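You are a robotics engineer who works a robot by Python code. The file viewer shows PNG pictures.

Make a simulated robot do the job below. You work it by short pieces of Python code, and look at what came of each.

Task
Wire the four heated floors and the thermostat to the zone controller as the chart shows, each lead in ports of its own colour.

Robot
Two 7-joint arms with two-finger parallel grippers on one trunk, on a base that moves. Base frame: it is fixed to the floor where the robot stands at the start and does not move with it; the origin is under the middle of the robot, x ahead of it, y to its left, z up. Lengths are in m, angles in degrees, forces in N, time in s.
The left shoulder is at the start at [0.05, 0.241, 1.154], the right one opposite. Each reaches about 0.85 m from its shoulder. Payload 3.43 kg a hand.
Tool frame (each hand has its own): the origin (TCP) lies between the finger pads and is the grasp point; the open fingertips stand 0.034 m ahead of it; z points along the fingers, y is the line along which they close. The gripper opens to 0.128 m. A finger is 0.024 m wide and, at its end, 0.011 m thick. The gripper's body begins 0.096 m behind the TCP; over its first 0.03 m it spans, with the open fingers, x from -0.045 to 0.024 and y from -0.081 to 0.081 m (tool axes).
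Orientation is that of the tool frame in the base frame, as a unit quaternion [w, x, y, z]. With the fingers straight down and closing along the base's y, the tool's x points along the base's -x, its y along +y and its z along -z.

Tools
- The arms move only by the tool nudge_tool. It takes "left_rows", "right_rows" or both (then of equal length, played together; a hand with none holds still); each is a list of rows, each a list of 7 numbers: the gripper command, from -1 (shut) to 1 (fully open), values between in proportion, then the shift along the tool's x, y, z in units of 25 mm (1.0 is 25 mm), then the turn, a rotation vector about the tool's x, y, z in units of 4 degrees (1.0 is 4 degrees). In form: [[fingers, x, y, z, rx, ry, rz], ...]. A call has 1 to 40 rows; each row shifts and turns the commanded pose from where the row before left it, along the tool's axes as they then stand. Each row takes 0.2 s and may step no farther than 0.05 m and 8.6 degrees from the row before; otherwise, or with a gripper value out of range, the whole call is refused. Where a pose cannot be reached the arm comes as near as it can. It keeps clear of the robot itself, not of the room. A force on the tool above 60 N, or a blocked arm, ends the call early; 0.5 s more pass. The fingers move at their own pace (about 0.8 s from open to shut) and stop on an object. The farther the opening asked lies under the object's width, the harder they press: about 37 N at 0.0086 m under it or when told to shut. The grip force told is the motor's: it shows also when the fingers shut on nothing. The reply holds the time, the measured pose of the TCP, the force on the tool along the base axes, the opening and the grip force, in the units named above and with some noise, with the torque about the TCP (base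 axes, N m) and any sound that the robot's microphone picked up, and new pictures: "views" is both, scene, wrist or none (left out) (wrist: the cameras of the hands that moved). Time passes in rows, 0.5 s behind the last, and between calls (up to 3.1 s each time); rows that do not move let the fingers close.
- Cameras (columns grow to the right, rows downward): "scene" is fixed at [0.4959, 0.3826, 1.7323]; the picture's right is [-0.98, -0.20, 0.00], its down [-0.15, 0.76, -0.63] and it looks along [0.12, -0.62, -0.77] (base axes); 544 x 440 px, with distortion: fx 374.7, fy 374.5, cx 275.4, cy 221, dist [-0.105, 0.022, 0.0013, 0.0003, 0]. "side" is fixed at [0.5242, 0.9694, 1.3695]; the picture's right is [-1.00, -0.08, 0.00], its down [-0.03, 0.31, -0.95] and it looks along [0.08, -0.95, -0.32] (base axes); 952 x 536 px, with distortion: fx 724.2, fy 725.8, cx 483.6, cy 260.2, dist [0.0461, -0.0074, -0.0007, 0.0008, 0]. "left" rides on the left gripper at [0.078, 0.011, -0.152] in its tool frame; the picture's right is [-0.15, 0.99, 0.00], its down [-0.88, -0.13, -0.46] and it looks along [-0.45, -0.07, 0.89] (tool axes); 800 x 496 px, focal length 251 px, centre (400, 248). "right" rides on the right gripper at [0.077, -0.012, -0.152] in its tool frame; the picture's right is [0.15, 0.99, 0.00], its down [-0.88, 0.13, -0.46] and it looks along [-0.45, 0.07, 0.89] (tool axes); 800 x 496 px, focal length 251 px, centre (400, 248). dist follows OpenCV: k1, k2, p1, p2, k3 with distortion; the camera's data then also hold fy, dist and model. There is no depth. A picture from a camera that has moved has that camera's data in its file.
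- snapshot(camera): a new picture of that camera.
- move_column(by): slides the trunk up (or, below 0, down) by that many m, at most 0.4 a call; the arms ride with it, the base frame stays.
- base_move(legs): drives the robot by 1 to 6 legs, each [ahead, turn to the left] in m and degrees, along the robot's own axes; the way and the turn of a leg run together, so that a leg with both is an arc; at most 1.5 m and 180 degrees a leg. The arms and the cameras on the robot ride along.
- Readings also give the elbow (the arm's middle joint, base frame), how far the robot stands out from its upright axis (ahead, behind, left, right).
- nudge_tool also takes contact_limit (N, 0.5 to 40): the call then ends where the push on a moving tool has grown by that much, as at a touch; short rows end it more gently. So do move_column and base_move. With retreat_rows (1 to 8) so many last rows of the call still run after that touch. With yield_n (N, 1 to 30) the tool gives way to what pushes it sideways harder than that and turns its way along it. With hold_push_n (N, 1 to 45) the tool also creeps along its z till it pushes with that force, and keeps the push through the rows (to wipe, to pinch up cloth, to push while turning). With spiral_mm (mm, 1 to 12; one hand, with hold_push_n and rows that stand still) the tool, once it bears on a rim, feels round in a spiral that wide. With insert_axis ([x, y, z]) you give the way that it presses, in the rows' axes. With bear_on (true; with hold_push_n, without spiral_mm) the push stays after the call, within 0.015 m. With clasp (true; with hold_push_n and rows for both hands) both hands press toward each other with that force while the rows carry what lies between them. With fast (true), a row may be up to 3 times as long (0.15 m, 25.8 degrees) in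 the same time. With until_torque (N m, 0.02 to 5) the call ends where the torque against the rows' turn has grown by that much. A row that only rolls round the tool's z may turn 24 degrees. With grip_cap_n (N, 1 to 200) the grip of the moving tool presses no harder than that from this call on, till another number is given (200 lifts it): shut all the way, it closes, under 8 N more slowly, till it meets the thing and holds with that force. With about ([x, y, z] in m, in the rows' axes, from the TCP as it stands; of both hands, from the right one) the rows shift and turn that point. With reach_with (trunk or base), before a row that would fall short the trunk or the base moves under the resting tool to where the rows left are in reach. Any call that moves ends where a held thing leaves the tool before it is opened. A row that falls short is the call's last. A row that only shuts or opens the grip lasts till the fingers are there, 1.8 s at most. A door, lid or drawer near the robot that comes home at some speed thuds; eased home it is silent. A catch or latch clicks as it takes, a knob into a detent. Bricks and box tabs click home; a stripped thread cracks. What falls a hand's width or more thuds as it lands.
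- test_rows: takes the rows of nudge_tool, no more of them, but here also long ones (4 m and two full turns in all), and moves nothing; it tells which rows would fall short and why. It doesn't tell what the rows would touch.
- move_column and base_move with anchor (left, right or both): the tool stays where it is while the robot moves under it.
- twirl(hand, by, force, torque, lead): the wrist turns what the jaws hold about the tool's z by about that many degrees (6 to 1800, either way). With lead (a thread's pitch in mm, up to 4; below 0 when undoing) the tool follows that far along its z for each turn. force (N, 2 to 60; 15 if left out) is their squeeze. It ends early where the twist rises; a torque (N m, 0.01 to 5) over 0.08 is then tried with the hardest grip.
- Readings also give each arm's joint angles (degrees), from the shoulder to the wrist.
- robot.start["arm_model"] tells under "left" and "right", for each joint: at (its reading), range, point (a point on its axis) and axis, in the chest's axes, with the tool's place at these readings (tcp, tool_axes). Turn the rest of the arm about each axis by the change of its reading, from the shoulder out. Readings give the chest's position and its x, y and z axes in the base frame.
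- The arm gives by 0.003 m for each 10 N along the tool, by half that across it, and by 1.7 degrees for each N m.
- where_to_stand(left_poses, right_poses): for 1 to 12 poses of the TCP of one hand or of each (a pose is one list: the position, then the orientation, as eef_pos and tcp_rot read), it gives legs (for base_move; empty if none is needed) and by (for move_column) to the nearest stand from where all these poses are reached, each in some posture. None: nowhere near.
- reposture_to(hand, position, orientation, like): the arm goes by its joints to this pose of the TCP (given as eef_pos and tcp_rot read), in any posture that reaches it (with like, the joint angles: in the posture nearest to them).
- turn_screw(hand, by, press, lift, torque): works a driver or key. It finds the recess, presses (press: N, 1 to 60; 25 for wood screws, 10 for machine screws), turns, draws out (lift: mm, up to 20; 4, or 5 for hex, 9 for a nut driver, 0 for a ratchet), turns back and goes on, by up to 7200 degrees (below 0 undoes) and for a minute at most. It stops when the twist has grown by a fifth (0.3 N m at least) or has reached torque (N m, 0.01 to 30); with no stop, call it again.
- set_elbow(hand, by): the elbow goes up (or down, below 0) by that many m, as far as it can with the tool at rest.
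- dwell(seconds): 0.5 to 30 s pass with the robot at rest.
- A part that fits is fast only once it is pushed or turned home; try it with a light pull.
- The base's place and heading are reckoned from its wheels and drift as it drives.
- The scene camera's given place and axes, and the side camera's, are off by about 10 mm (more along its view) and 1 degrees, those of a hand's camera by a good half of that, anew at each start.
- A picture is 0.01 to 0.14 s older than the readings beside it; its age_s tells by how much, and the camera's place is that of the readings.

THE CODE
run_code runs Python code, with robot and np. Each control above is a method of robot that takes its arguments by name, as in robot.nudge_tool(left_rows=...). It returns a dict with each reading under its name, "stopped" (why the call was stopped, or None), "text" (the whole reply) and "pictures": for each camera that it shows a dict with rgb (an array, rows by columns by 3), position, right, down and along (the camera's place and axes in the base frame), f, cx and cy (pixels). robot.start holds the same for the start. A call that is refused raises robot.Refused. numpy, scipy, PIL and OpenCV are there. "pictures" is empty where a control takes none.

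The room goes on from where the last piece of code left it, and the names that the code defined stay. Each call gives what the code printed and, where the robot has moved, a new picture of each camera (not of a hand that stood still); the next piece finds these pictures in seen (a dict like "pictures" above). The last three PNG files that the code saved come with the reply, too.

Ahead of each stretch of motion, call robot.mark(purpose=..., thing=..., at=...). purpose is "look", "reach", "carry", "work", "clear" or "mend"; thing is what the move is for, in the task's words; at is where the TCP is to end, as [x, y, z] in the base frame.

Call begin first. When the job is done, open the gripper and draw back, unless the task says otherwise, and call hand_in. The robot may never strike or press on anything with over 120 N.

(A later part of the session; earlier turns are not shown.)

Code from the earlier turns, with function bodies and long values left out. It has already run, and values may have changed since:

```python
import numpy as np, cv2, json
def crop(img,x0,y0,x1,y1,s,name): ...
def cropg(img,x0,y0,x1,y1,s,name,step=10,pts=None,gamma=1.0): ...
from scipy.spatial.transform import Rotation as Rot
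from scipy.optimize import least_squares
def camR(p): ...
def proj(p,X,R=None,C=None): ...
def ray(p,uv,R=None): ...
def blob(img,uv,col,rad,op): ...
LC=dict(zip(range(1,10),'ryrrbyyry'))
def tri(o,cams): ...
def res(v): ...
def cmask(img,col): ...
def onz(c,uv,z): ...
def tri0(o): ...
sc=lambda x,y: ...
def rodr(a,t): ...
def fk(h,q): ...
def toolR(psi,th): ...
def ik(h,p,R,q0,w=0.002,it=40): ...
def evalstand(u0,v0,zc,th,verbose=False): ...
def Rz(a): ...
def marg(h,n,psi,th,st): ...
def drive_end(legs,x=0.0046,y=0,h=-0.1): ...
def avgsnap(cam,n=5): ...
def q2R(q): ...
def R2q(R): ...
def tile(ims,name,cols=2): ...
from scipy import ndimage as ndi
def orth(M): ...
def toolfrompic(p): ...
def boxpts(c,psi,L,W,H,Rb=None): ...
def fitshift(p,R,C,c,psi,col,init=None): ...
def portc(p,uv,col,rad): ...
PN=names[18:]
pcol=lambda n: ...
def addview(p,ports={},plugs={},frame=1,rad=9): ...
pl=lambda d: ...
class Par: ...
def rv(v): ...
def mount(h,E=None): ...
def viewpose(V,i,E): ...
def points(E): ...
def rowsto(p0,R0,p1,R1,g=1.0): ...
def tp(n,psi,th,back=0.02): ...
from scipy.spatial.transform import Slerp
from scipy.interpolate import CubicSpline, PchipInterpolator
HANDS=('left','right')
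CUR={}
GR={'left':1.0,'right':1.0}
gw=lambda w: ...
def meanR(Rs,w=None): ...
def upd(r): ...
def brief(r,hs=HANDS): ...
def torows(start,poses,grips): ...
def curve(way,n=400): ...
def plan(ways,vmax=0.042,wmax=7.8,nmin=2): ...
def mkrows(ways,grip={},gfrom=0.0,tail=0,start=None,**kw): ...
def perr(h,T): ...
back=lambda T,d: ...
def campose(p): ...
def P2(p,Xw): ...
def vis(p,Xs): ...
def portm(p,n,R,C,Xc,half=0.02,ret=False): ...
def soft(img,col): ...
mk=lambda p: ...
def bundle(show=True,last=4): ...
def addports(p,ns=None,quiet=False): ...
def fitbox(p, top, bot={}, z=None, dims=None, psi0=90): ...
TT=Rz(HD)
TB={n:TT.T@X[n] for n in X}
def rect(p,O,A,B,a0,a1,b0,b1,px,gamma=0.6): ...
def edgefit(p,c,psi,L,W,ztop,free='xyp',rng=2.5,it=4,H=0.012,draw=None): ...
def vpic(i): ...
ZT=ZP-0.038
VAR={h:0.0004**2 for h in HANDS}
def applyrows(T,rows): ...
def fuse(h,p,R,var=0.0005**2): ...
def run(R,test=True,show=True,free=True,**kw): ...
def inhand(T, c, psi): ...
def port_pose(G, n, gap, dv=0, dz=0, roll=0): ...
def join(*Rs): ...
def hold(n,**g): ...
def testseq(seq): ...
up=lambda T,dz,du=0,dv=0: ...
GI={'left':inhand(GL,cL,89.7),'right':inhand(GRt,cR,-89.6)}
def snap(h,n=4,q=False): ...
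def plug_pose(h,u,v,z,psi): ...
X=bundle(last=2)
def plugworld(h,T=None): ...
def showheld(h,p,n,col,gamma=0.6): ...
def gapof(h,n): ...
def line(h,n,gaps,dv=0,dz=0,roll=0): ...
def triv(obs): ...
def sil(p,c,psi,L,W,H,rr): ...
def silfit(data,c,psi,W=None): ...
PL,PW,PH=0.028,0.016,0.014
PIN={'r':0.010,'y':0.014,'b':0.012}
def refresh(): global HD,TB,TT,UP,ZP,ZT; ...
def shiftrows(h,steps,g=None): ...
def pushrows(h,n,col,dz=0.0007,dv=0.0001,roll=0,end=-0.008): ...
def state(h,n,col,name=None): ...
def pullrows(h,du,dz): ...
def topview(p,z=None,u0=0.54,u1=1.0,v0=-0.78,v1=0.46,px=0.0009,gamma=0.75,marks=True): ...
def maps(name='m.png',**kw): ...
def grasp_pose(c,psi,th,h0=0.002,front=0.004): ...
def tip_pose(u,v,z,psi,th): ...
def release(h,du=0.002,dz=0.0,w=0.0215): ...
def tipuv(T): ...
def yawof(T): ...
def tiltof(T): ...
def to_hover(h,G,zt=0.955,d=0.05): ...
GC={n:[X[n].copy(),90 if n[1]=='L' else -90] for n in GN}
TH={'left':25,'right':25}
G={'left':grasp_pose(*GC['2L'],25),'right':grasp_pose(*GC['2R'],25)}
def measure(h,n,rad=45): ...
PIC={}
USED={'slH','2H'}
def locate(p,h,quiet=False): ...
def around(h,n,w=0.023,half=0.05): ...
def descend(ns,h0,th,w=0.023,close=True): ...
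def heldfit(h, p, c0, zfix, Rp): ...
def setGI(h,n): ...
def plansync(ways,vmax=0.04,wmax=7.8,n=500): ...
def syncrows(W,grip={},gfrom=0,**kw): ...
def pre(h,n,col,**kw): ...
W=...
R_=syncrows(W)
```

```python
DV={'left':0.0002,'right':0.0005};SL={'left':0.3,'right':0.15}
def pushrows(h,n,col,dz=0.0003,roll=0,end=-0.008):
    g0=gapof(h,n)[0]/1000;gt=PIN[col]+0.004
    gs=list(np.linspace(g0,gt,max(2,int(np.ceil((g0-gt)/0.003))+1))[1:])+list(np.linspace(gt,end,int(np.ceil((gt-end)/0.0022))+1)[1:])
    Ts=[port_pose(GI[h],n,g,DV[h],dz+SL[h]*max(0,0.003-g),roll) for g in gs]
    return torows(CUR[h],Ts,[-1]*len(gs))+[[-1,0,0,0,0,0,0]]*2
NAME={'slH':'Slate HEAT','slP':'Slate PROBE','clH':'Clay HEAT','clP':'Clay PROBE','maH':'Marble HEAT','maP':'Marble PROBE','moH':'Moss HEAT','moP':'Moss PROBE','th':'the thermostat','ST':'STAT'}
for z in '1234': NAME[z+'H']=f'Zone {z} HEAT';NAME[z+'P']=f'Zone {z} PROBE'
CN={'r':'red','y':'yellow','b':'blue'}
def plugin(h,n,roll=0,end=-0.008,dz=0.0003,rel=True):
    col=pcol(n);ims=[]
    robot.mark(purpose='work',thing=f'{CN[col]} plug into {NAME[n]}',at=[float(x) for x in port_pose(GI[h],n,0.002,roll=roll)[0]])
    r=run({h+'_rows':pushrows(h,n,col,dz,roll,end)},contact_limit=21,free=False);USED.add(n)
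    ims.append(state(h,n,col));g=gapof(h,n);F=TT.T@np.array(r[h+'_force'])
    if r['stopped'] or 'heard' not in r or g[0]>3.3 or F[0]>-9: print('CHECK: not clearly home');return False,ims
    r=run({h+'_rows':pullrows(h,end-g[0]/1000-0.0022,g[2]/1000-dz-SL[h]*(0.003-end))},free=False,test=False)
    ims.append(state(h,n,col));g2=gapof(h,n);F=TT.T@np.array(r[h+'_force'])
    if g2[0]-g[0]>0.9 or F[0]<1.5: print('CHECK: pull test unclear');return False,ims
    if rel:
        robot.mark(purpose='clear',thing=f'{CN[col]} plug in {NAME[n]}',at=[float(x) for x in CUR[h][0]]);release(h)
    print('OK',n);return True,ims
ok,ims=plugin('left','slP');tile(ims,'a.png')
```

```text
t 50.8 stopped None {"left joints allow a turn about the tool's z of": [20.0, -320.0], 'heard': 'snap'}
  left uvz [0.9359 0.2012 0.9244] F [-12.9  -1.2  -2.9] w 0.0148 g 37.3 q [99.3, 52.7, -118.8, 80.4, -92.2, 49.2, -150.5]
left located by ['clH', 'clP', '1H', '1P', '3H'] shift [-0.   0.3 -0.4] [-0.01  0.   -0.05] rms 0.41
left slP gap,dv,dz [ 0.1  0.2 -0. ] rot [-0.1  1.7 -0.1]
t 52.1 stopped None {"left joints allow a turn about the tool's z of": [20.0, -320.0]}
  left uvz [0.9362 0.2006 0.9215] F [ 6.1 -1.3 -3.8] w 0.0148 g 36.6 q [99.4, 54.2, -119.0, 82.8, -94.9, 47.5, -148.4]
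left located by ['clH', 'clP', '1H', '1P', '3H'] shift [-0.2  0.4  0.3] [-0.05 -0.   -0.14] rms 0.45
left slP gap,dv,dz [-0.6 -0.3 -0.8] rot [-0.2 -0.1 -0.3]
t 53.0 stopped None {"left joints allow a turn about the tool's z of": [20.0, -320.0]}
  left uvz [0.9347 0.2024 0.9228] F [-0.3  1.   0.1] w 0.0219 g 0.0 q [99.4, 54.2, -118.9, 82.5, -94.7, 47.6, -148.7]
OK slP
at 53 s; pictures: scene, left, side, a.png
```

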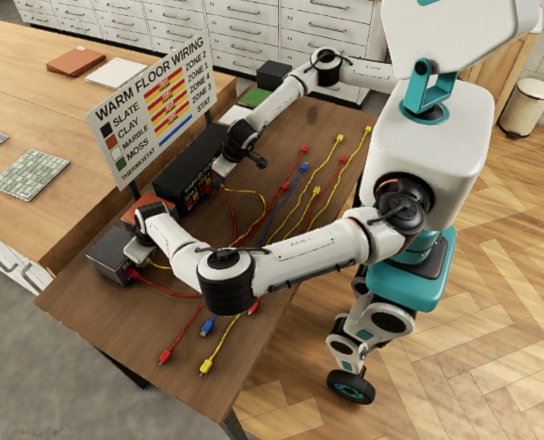

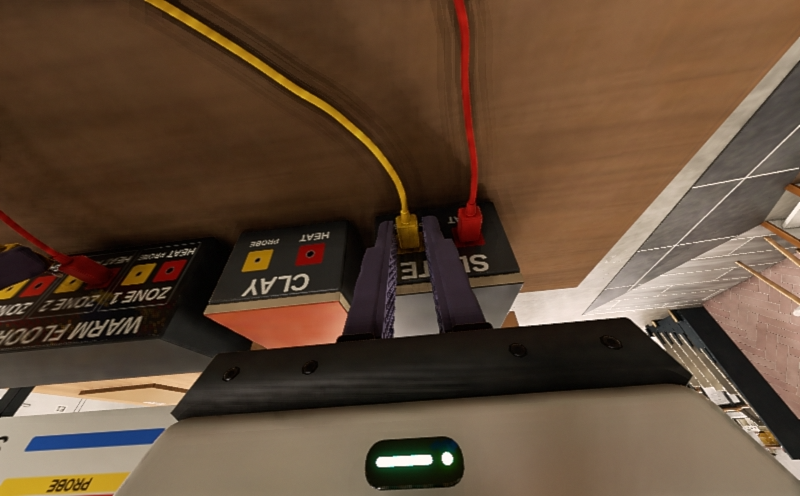

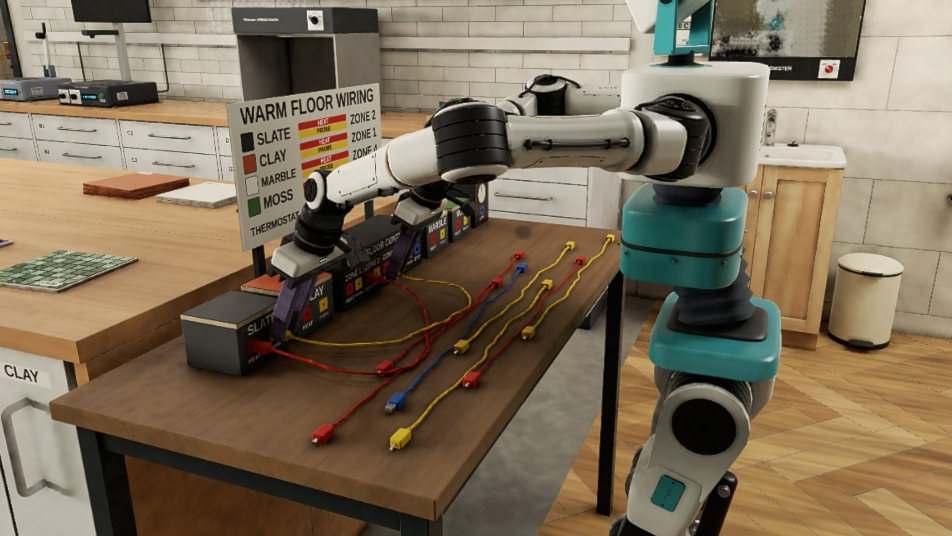

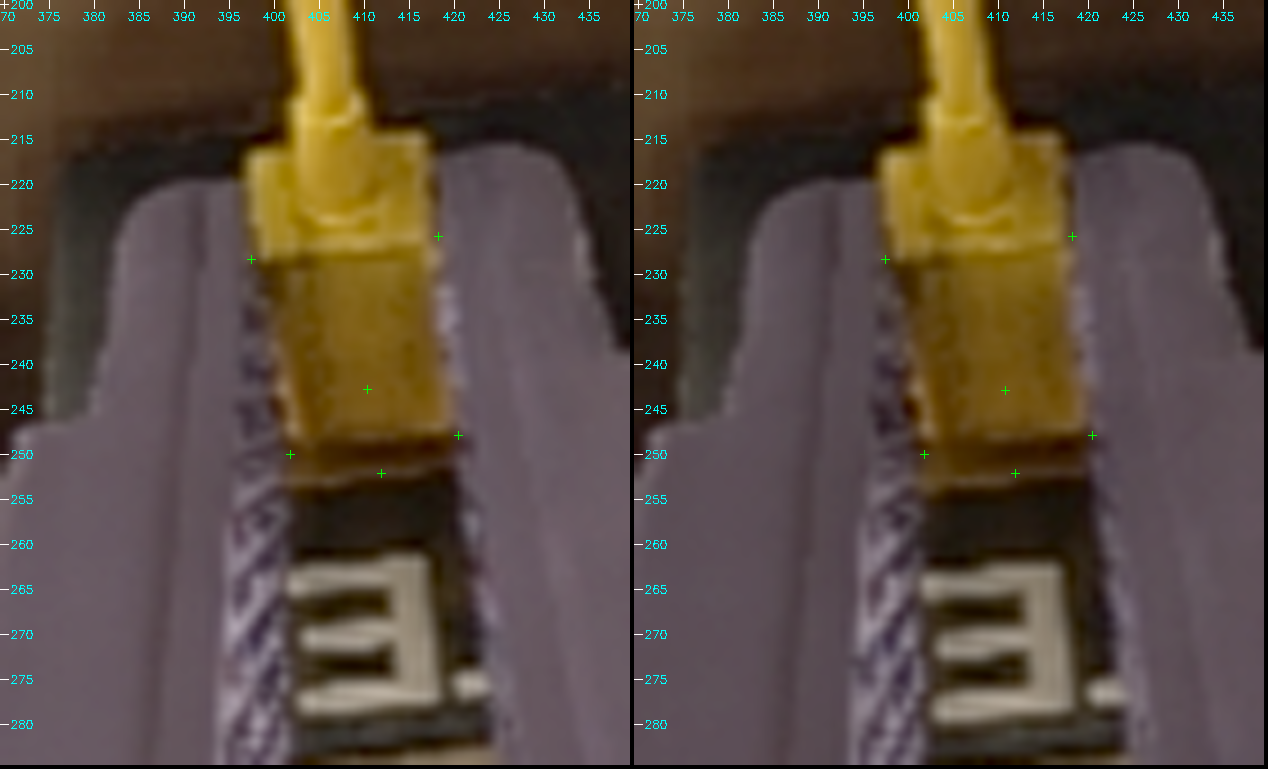

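```python
SL={'left':0.22,'right':0.15}
def plugin(h,n,roll=0,end=-0.0085,dz=0.0002,rel=True):
    col=pcol(n);ims=[]
    robot.mark(purpose='work',thing=f'{CN[col]} plug into {NAME[n]}',at=[float(x) for x in port_pose(GI[h],n,0.002,roll=roll)[0]])
    r=run({h+'_rows':pushrows(h,n,col,dz,roll,end)},contact_limit=21,free=False);USED.add(n)
    ims.append(state(h,n,col));g=gapof(h,n);F=TT.T@np.array(r[h+'_force'])
    if r['stopped'] or 'heard' not in r or g[0]>3.0 or F[0]>-9: print('CHECK: not clearly home');return False,ims
    r=run({h+'_rows':pullrows(h,end-g[0]/1000-0.0018,g[2]/1000-dz-SL[h]*(0.003-end))},free=False,test=False)
    ims.append(state(h,n,col));g2=gapof(h,n);F=TT.T@np.array(r[h+'_force'])
    if g2[0]-g[0]>1.0 or F[0]<1.5: print('CHECK: pull test unclear');return False,ims
    if rel:
        robot.mark(purpose='clear',thing=f'{CN[col]} plug in {NAME[n]}',at=[float(x) for x in CUR[h][0]]);release(h,F[0]/1800,F[2]/4000)
    print('OK',n);return True,ims
ok,ims=plugin('right','2P');tile(ims,'a.png');maps()
```

```text
t 56.6 stopped None {"right joints allow a turn about the tool's z of": [290.0, -60.0], 'heard': 'snap'}
  right uvz [ 0.9374 -0.1274  0.9229] F [-15.   -6.4   0.7] w 0.0147 g 36.5 q [90.6, -4.5, -107.9, 59.4, -103.6, 66.0, -108.5]
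right located by ['clH', 'clP', '1H', '1P', '3H', '3P', '4H', '4P', 'ST', 'maH'] shift [-0.  -0.   0.3] [-0.17 -0.03 -0.13] rms 0.98
right 2P gap,dv,dz [0.6 0.1 0.5] rot [-0.3  1.2 -0.2]
t 57.9 stopped None {"right joints allow a turn about the tool's z of": [300.0, -60.0]}
  right uvz [ 0.937  -0.1278  0.922 ] F [ 4.1 -2.   0.7] w 0.0147 g 36.7 q [91.0, -3.4, -108.5, 62.4, -105.6, 65.2, -105.7]
right located by ['clH', 'clP', '1H', '1P', '3H', '3P', '4H', '4P', 'ST', 'maH'] shift [-0.3 -0.   0.4] [0.06 0.   0.14] rms 0.98
right 2P gap,dv,dz [0.6 0.1 0.2] rot [ 0.  -0.2 -0.1]
t 58.8 stopped None {"right joints allow a turn about the tool's z of": [300.0, -60.0]}
  right uvz [ 0.9346 -0.1258  0.9211] F [-1.4 -2.5  2.2] w 0.0217 g 0.1 q [90.9, -3.9, -108.4, 61.8, -105.3, 65.3, -105.9]
OK 2P
at 59 s; pictures: scene, right, side, a.png, m.png
```

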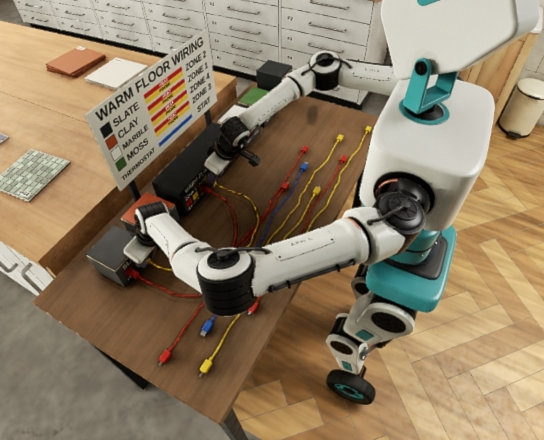

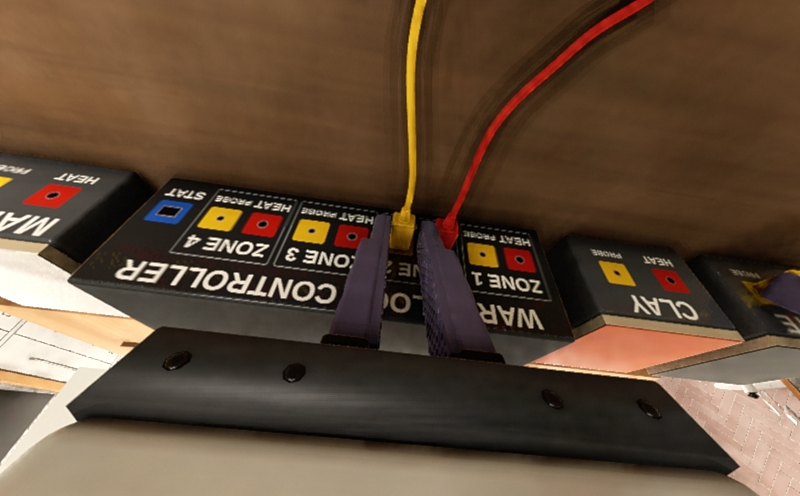

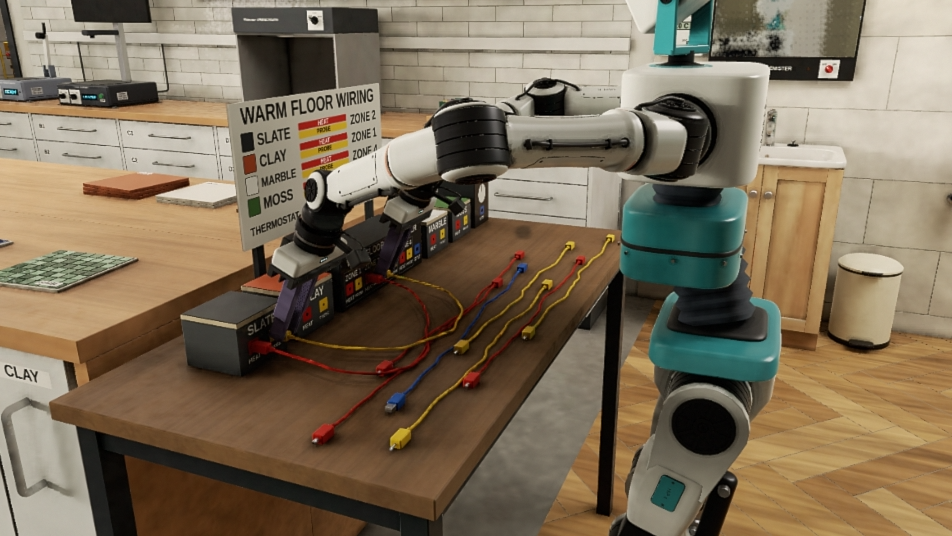

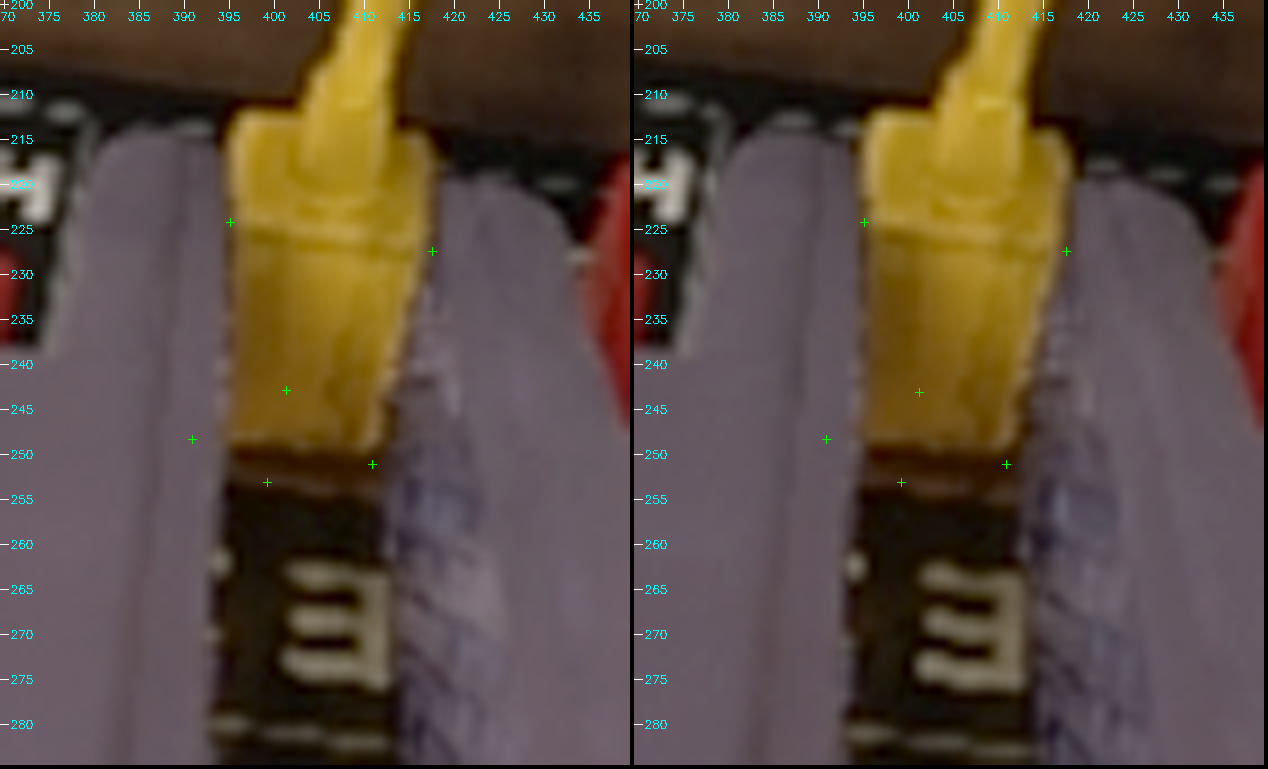

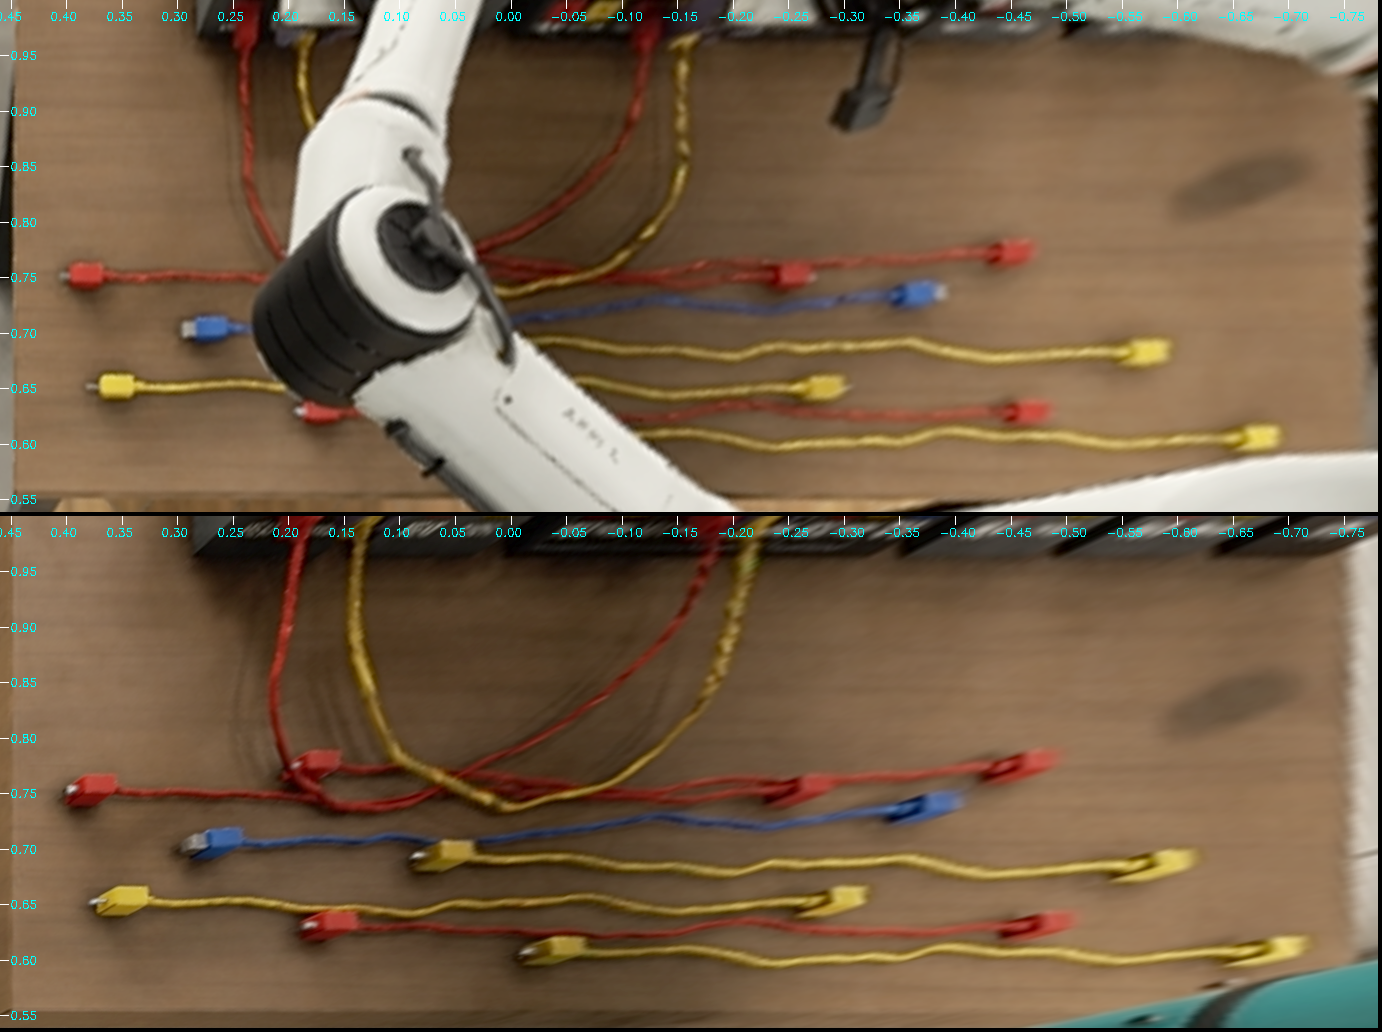

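```python
def nomGI(th,h0=0.003):
    c=TT@np.array([0.8,0,ZT+PH/2]);T=grasp_pose(c,0,th,h0);return T[1].T@(c-T[0]),T[1].T@TT
for th in (30,35,40):
    for ex in (0,0.01,0.02):
        g=nomGI(th);Gt=grasp_pose(*GC['3R'],th)
        t=testseq({'right':[up(CUR['right'],0.05),back(Gt,0.05),Gt,up(Gt,0.1),port_pose(g,'1H',0.07,-0.12,0.04),port_pose(g,'1H',0.02,ex),port_pose(g,'1H',-0.009,ex)],
                   'left':[up(CUR['left'],0.05)]+[tip_pose(0.75,0.25,0.93,90,25)]*6})
        print(th,ex,t[:200])
```

```text
30 0 right hand would fall short: row 6, 7 (row 6: the arm would meet the robot's body; short by 0.016 m and 0.0 degrees; no clear posture reaches the last pose from here; it does with the base 0.1 m ahead
30 0.01 right hand would fall short: row 6, 7 (row 6: the arm would meet the robot's body; short by 0.024 m and 0.0 degrees; no clear posture reaches the last pose from here; it does with the base 0.1 m ahead
30 0.02 right hand would fall short: row 6, 7 (row 6: the arm would meet the robot's body; short by 0.036 m and 0.0 degrees; no clear posture reaches the last pose from here; it does with the tool turned by [
35 0 right hand would fall short: row 6, 7 (row 6: the arm would meet the robot's body; short by 0.015 m and 0.0 degrees; no clear posture reaches the last pose from here; it does with the base 0.1 m ahead
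35 0.01 right hand would fall short: row 6, 7 (row 6: the arm would meet the robot's body; short by 0.025 m and 0.0 degrees; no clear posture reaches the last pose from here; it does with the base 0.1 m ahead
35 0.02 right hand would fall short: row 6, 7 (row 6: the arm would meet the robot's body; short by 0.034 m and 0.0 degrees; no clear posture reaches the last pose from here; it does with the tool turned by [
40 0 right hand would fall short: row 6, 7 (row 6: the arm would meet the robot's body; short by 0.016 m and 0.0 degrees; no clear posture reaches the last pose from here; it does with the base 0.1 m ahead
40 0.01 right hand would fall short: row 6, 7 (row 6: the arm would meet the robot's body; short by 0.023 m and 0.0 degrees; no clear posture reaches the last pose from here; it does with the base 0.1 m ahead
40 0.02 right hand would fall short: row 6, 7 (row 6: the arm would meet the robot's body; short by 0.035 m and 0.0 degrees; no clear posture reaches the last pose from here; it does with the base 0.1 m ahead
at 59 s; pictures: scene, side
```

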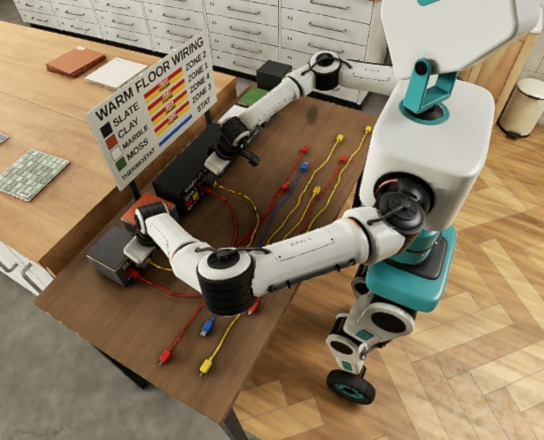

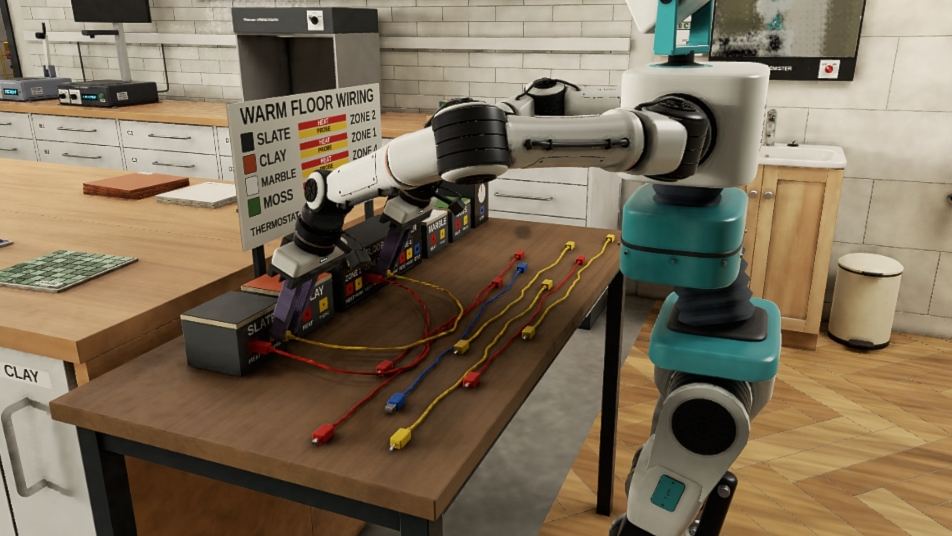

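```python
def treach(h,plug,n,th,roll=0,ex=0):
    g=nomGI(th);Gt=grasp_pose(*GC[plug],th);o='left' if h=='right' else 'right';sg=1 if h=='left' else -1
    park=tip_pose(0.75,0.3,0.95,90,25) if o=='left' else tip_pose(0.75,-0.65,0.95,-90,25)
    mid=tip_pose(0.84,(TB[n][1]+TB[plug][1])/2,0.96,45*sg,th)
    t=testseq({h:[up(CUR[h],0.05),back(Gt,0.05),Gt,up(Gt,0.1),mid,port_pose(g,n,0.02,ex,roll=roll),port_pose(g,n,-0.009,ex,roll=roll)],o:[up(CUR[o],0.05)]+[park]*6})
    print(h,plug,n,th,roll,ex,t[:150])
for roll in(5,7,9,11): treach('right','3R','1H',30,roll,0.004)
for th in(25,30): treach('right','7R','1P',th,0,0.004)
for th in(25,30,35): treach('left','5L','ST',th,0,-0.004)
for th in(25,30,35,40): treach('right','5R','th',th,0,-0.004)
treach('left','9L','4P',25);treach('right','9R','maP',25);treach('right','4R','moH',25);treach('right','6R','moP',25);treach('left','8L','4H',25);treach('right','8R','maH',25)
```

```text
right 3R 1H 30 5 0.004 right hand would fall short: row 7 (row 7: the arm would meet the robot's body; short by 0.029 m and 0.0 degrees; no clear posture reaches the last po
right 3R 1H 30 7 0.004 right hand would fall short: row 7 (row 7: the arm would meet the robot's body; short by 0.01 m and 0.0 degrees; the last pose is in reach with the tr
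right 3R 1H 30 9 0.004 every row is in reach
right 3R 1H 30 11 0.004 every row is in reach
right 7R 1P 25 0 0.004 right hand would fall short: row 7 (row 7: the arm would meet the robot's body; short by 0.02 m and 0.0 degrees; no clear posture reaches the last pos
right 7R 1P 30 0 0.004 every row is in reach
left 5L ST 25 0 -0.004 left hand would fall short: row 6, 7 (row 6: the arm would meet the robot's body; short by 0.007 m and 1.0 degrees; no clear posture reaches the last 
left 5L ST 30 0 -0.004 left hand would fall short: row 7 (row 7: the arm would meet the robot's body; short by 0.025 m and 0.0 degrees; no clear posture reaches the last pos
left 5L ST 35 0 -0.004 every row is in reach
right 5R th 25 0 -0.004 right hand would fall short: row 7 (row 7: joint 7 at its end (1 is at the shoulder); short by 0.027 m and 1.0 degrees; another posture of the arm rea
right 5R th 30 0 -0.004 right hand would fall short: row 7 (row 7: joint 7 at its end (1 is at the shoulder); short by 0.003 m and 0.0 degrees; another posture of the arm rea
right 5R th 35 0 -0.004 every row is in reach
right 5R th 40 0 -0.004 every row is in reach
left 9L 4P 25 0 0 every row is in reach
right 9R maP 25 0 0 every row is in reach
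right 4R moH 25 0 0 every row is in reach
right 6R moP 25 0 0 every row is in reach
left 8L 4H 25 0 0 every row is in reach
right 8R maH 25 0 0 every row is in reach
at 59 s; pictures: scene, side
```

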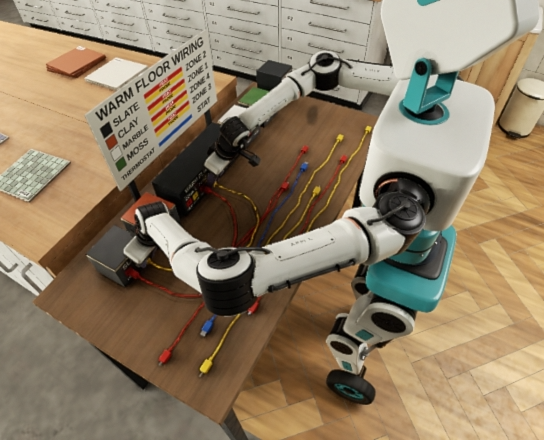

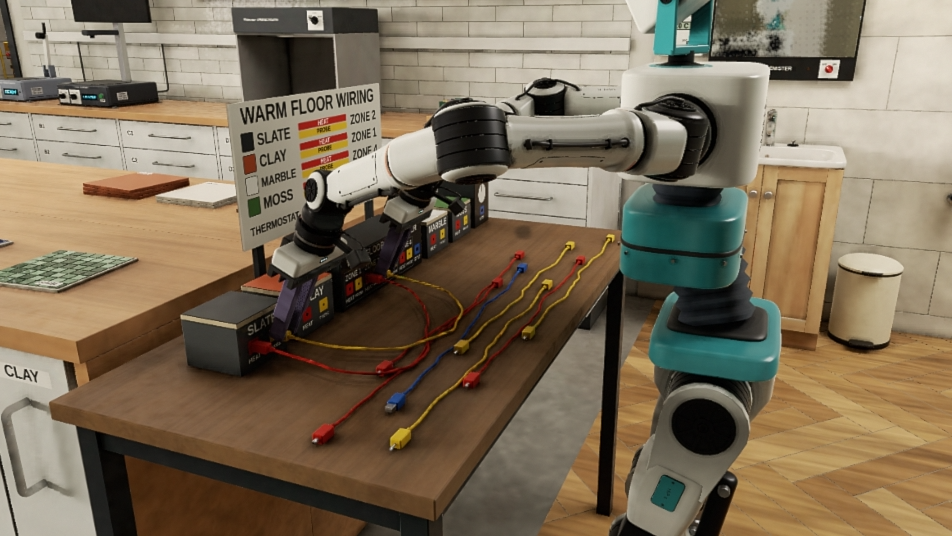

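```python
def to_hover(h,G,zt=0.955,d=0.05,dv0=0):
    T=CUR[h];a=tipuv(T);H=back(G,d);b=tipuv(H);y0,y1=yawof(T),yawof(G);t0,t1=tiltof(T),tiltof(G)
    m=lambda f:a+(b-a)*f
    return [up(T,0.028,-0.012,dv0),tip_pose(*m(0.4)[:2],zt,y0+(y1-y0)*0.35,t0+(t1-t0)*0.35),tip_pose(*m(0.87)[:2],(zt+b[2])/2+0.01,y0+(y1-y0)*0.88,t1),H]
GC['3L']=[TT@np.array([0.7712,0.1845,ZT+PH/2]),90.3];GC['3R']=[TT@np.array([0.7699,-0.447,ZT+PH/2]),-90]
TH={'left':25,'right':33}
G={'left':grasp_pose(*GC['3L'],25),'right':grasp_pose(*GC['3R'],33)}
robot.mark(purpose='reach',thing='red lead for Clay, both plugs',at=[float(x) for x in G['left'][0]])
R_=syncrows({'left':to_hover('left',G['left']),'right':to_hover('right',G['right'],dv0=-0.003)},{h:gw(0.028) for h in HANDS},gfrom=0.35,vmax=0.045)
r=run(R_)
tile([measure('left','3L'),measure('right','3R'),around('left','3L'),around('right','3R')],'a.png')
```

```text
left reading-pred [-0.1 -2.2  0.6] [-0.02  0.19  0.15]
   right reading-pred [ 2.6 -1.9  1.8] [0.02 0.12 0.24]
t 62.3 stopped None {"left joints allow a turn about the tool's z of": [140.0, -200.0], "right joints allow a turn about the tool's z of": [190.0, -150.0]}
  left uvz [0.7712 0.1459 0.9341] F [-0.1 -0.1  0.2] w 0.0277 g 0.0 q [105.1, 44.4, -122.5, 106.1, -98.3, 87.9, -29.9]
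  right uvz [ 0.7725 -0.4031  0.9311] F [-0.  -0.3 -0.3] w 0.0278 g 0.1 q [98.4, 24.4, -116.7, 100.2, -94.7, 97.9, -14.7]
left pic-est [ 0.5 -0.9 -0.9] [0.17 0.02 0.33]
left located by ['clH', 'clP'] shift [-0.1  0.5  0.2] [-0.   -0.02  0.05] rms 0.11
3L [0.7705 0.185  0.8573] psi 89.2 moved [-0.7  0.5] rms 0.33
right pic-est [ 1.2  2.  -0.2] [-0.11 -0.04 -0.13]
right located by ['maH', 'maP', 'moH', 'moP'] shift [-0.3  0.1 -0. ] [ 0.02  0.01 -0.03] rms 0.35
3R [ 0.7701 -0.4446  0.8573] psi -90.0 moved [0.2 2.4] rms 0.25
at 62 s; pictures: scene, right, left, side, a.png
```

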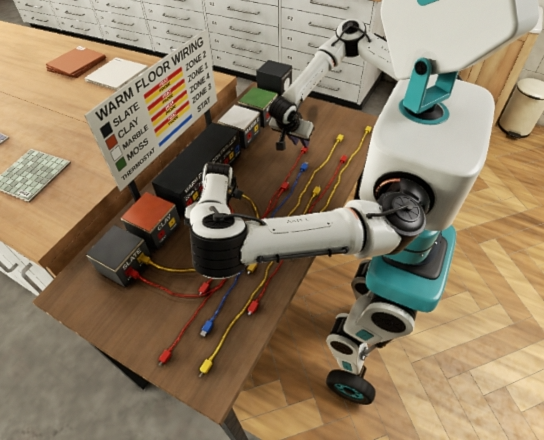

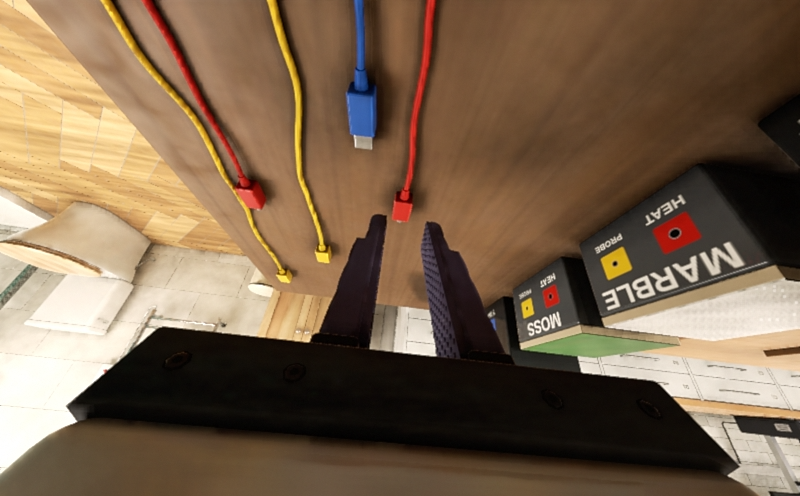

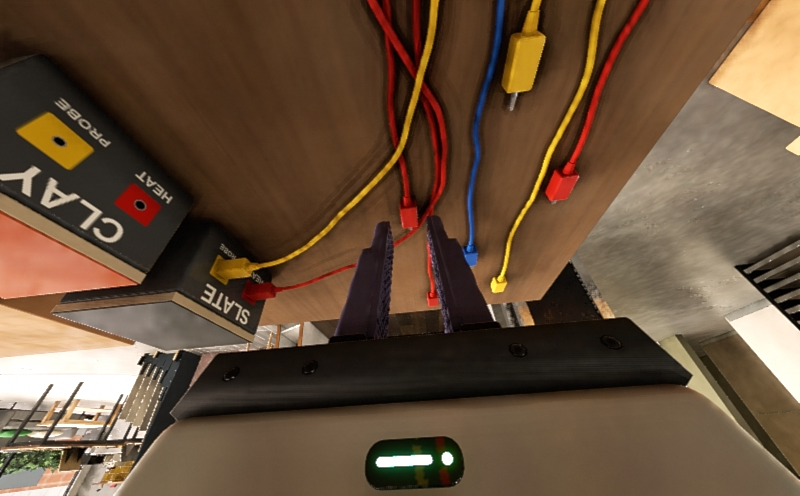

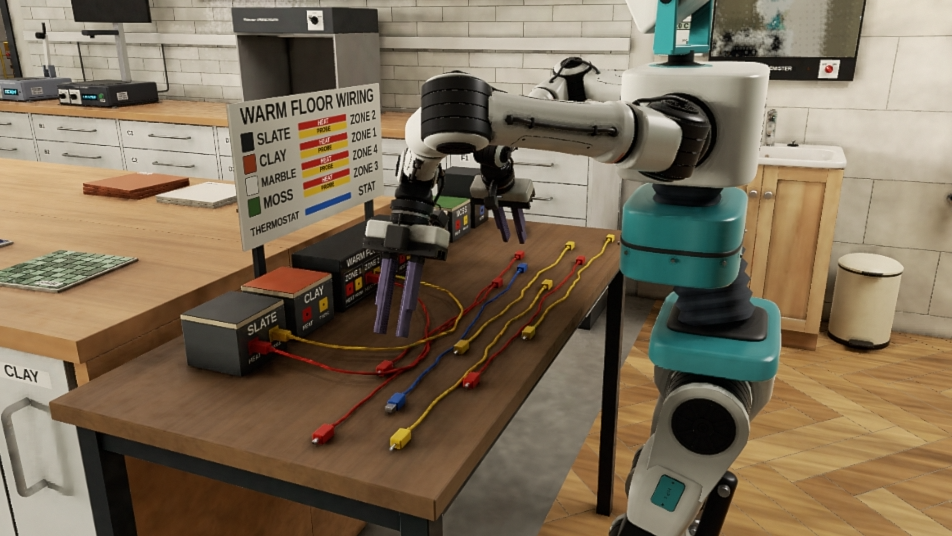

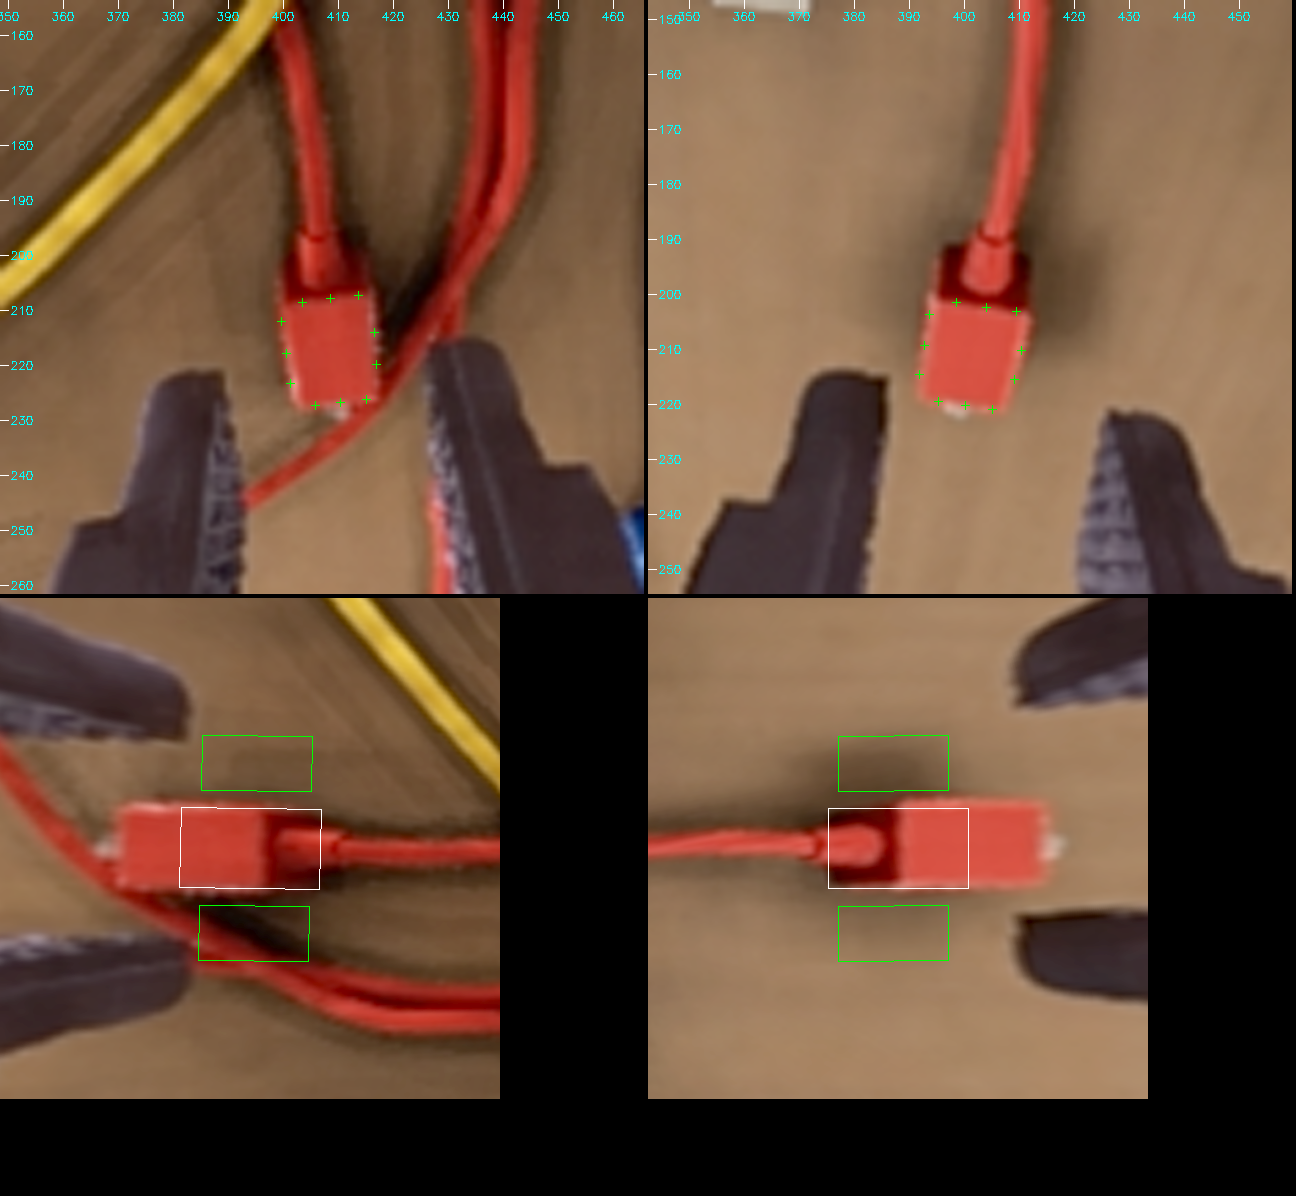

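```python
robot.mark(purpose='reach',thing='red lead for Clay, both plugs',at=[float(x) for x in G['left'][0]])
r=descend({'left':'3L','right':'3R'},{'left':0.0045,'right':0.0025},TH)
tile([setGI('left','3L'),setGI('right','3R')],'a.png')
if all(0.013<r[h+'_gripper_width']<0.0165 for h in HANDS):
    W={'left':[plug_pose('left',0.771,0.177,0.888,89),plug_pose('left',0.756,0.176,0.965,80)],
       'right':[plug_pose('right',0.765,-0.44,0.89,-89),plug_pose('right',0.645,-0.408,0.975,-82)]}
    R_=syncrows(W,vmax=0.025)
    robot.mark(purpose='carry',thing='red lead to Clay HEAT and Zone 1 HEAT',at=[float(x) for x in pre('left','clH','r')[0]])
    r=run(R_)
    cropg(avgsnap('side')['rgb'],240,220,580,440,4,'b.png',20,gamma=0.8)
```

```text
left reading-pred [-0.6 -0.7  0.9] [0.08 0.2  0.2 ]
   right reading-pred [ 0.4  0.  -0.5] [-0.07  0.19  0.18]
t 64.5 stopped None {"left joints allow a turn about the tool's z of": [140.0, -210.0], "right joints allow a turn about the tool's z of": [190.0, -150.0]}
  left uvz [0.7697 0.1691 0.8916] F [ 0.4 -0.9  3. ] w 0.0147 g 36.5 q [100.6, 46.5, -124.9, 104.5, -103.8, 83.0, -31.7]
  right uvz [ 0.7705 -0.426   0.8873] F [-0.3 -0.2  0.1] w 0.0147 g 36.8 q [94.3, 26.7, -120.0, 99.9, -99.8, 93.6, -14.8]
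left located by ['clH'] shift [-0.2  0.4 -0.1] [0.   0.01 0.04] rms 0.08
left in hand [0.0012 0.     0.0367] side -0.5 edges -4.6 9 -0.7 49 tilt 25.1 K 4.9
right located by ['maH', 'maP', 'moH', 'moP', 'th'] shift [-0.3 -0.1  0. ] [ 0.1  0.  -0. ] rms 0.67
right in hand [0.0016 0.     0.0352] side 0.3 edges 0.9 17 -0.9 36 tilt 32.9 K 2.4
rows 10 sep [0.58  0.577 0.572 0.567 0.562 0.558 0.554 0.551 0.549 0.548 0.548]
   left reading-pred [-0.1 -0.3  0.1] [-0.1  -0.12 -0.28]
   right reading-pred [ 0.7  1.1 -0.5] [-0.4   0.15 -0.21]
t 67.2 stopped None {"left joints allow a turn about the tool's z of": [130.0, -210.0], "right joints allow a turn about the tool's z of": [170.0, -170.0]}
  left uvz [0.7534 0.1615 0.9989] F [ 0.4 -0.7 -1.4] w 0.0147 g 36.7 q [115.2, 52.9, -121.1, 116.6, -97.9, 92.9, -41.0]
  right uvz [ 0.6432 -0.3893  1.0049] F [-0.9 -0.4 -0.1] w 0.0147 g 37.2 q [114.6, 24.5, -115.5, 131.1, -79.9, 98.1, 2.6]
at 67 s; pictures: scene, right, left, side, a.png, b.png
```

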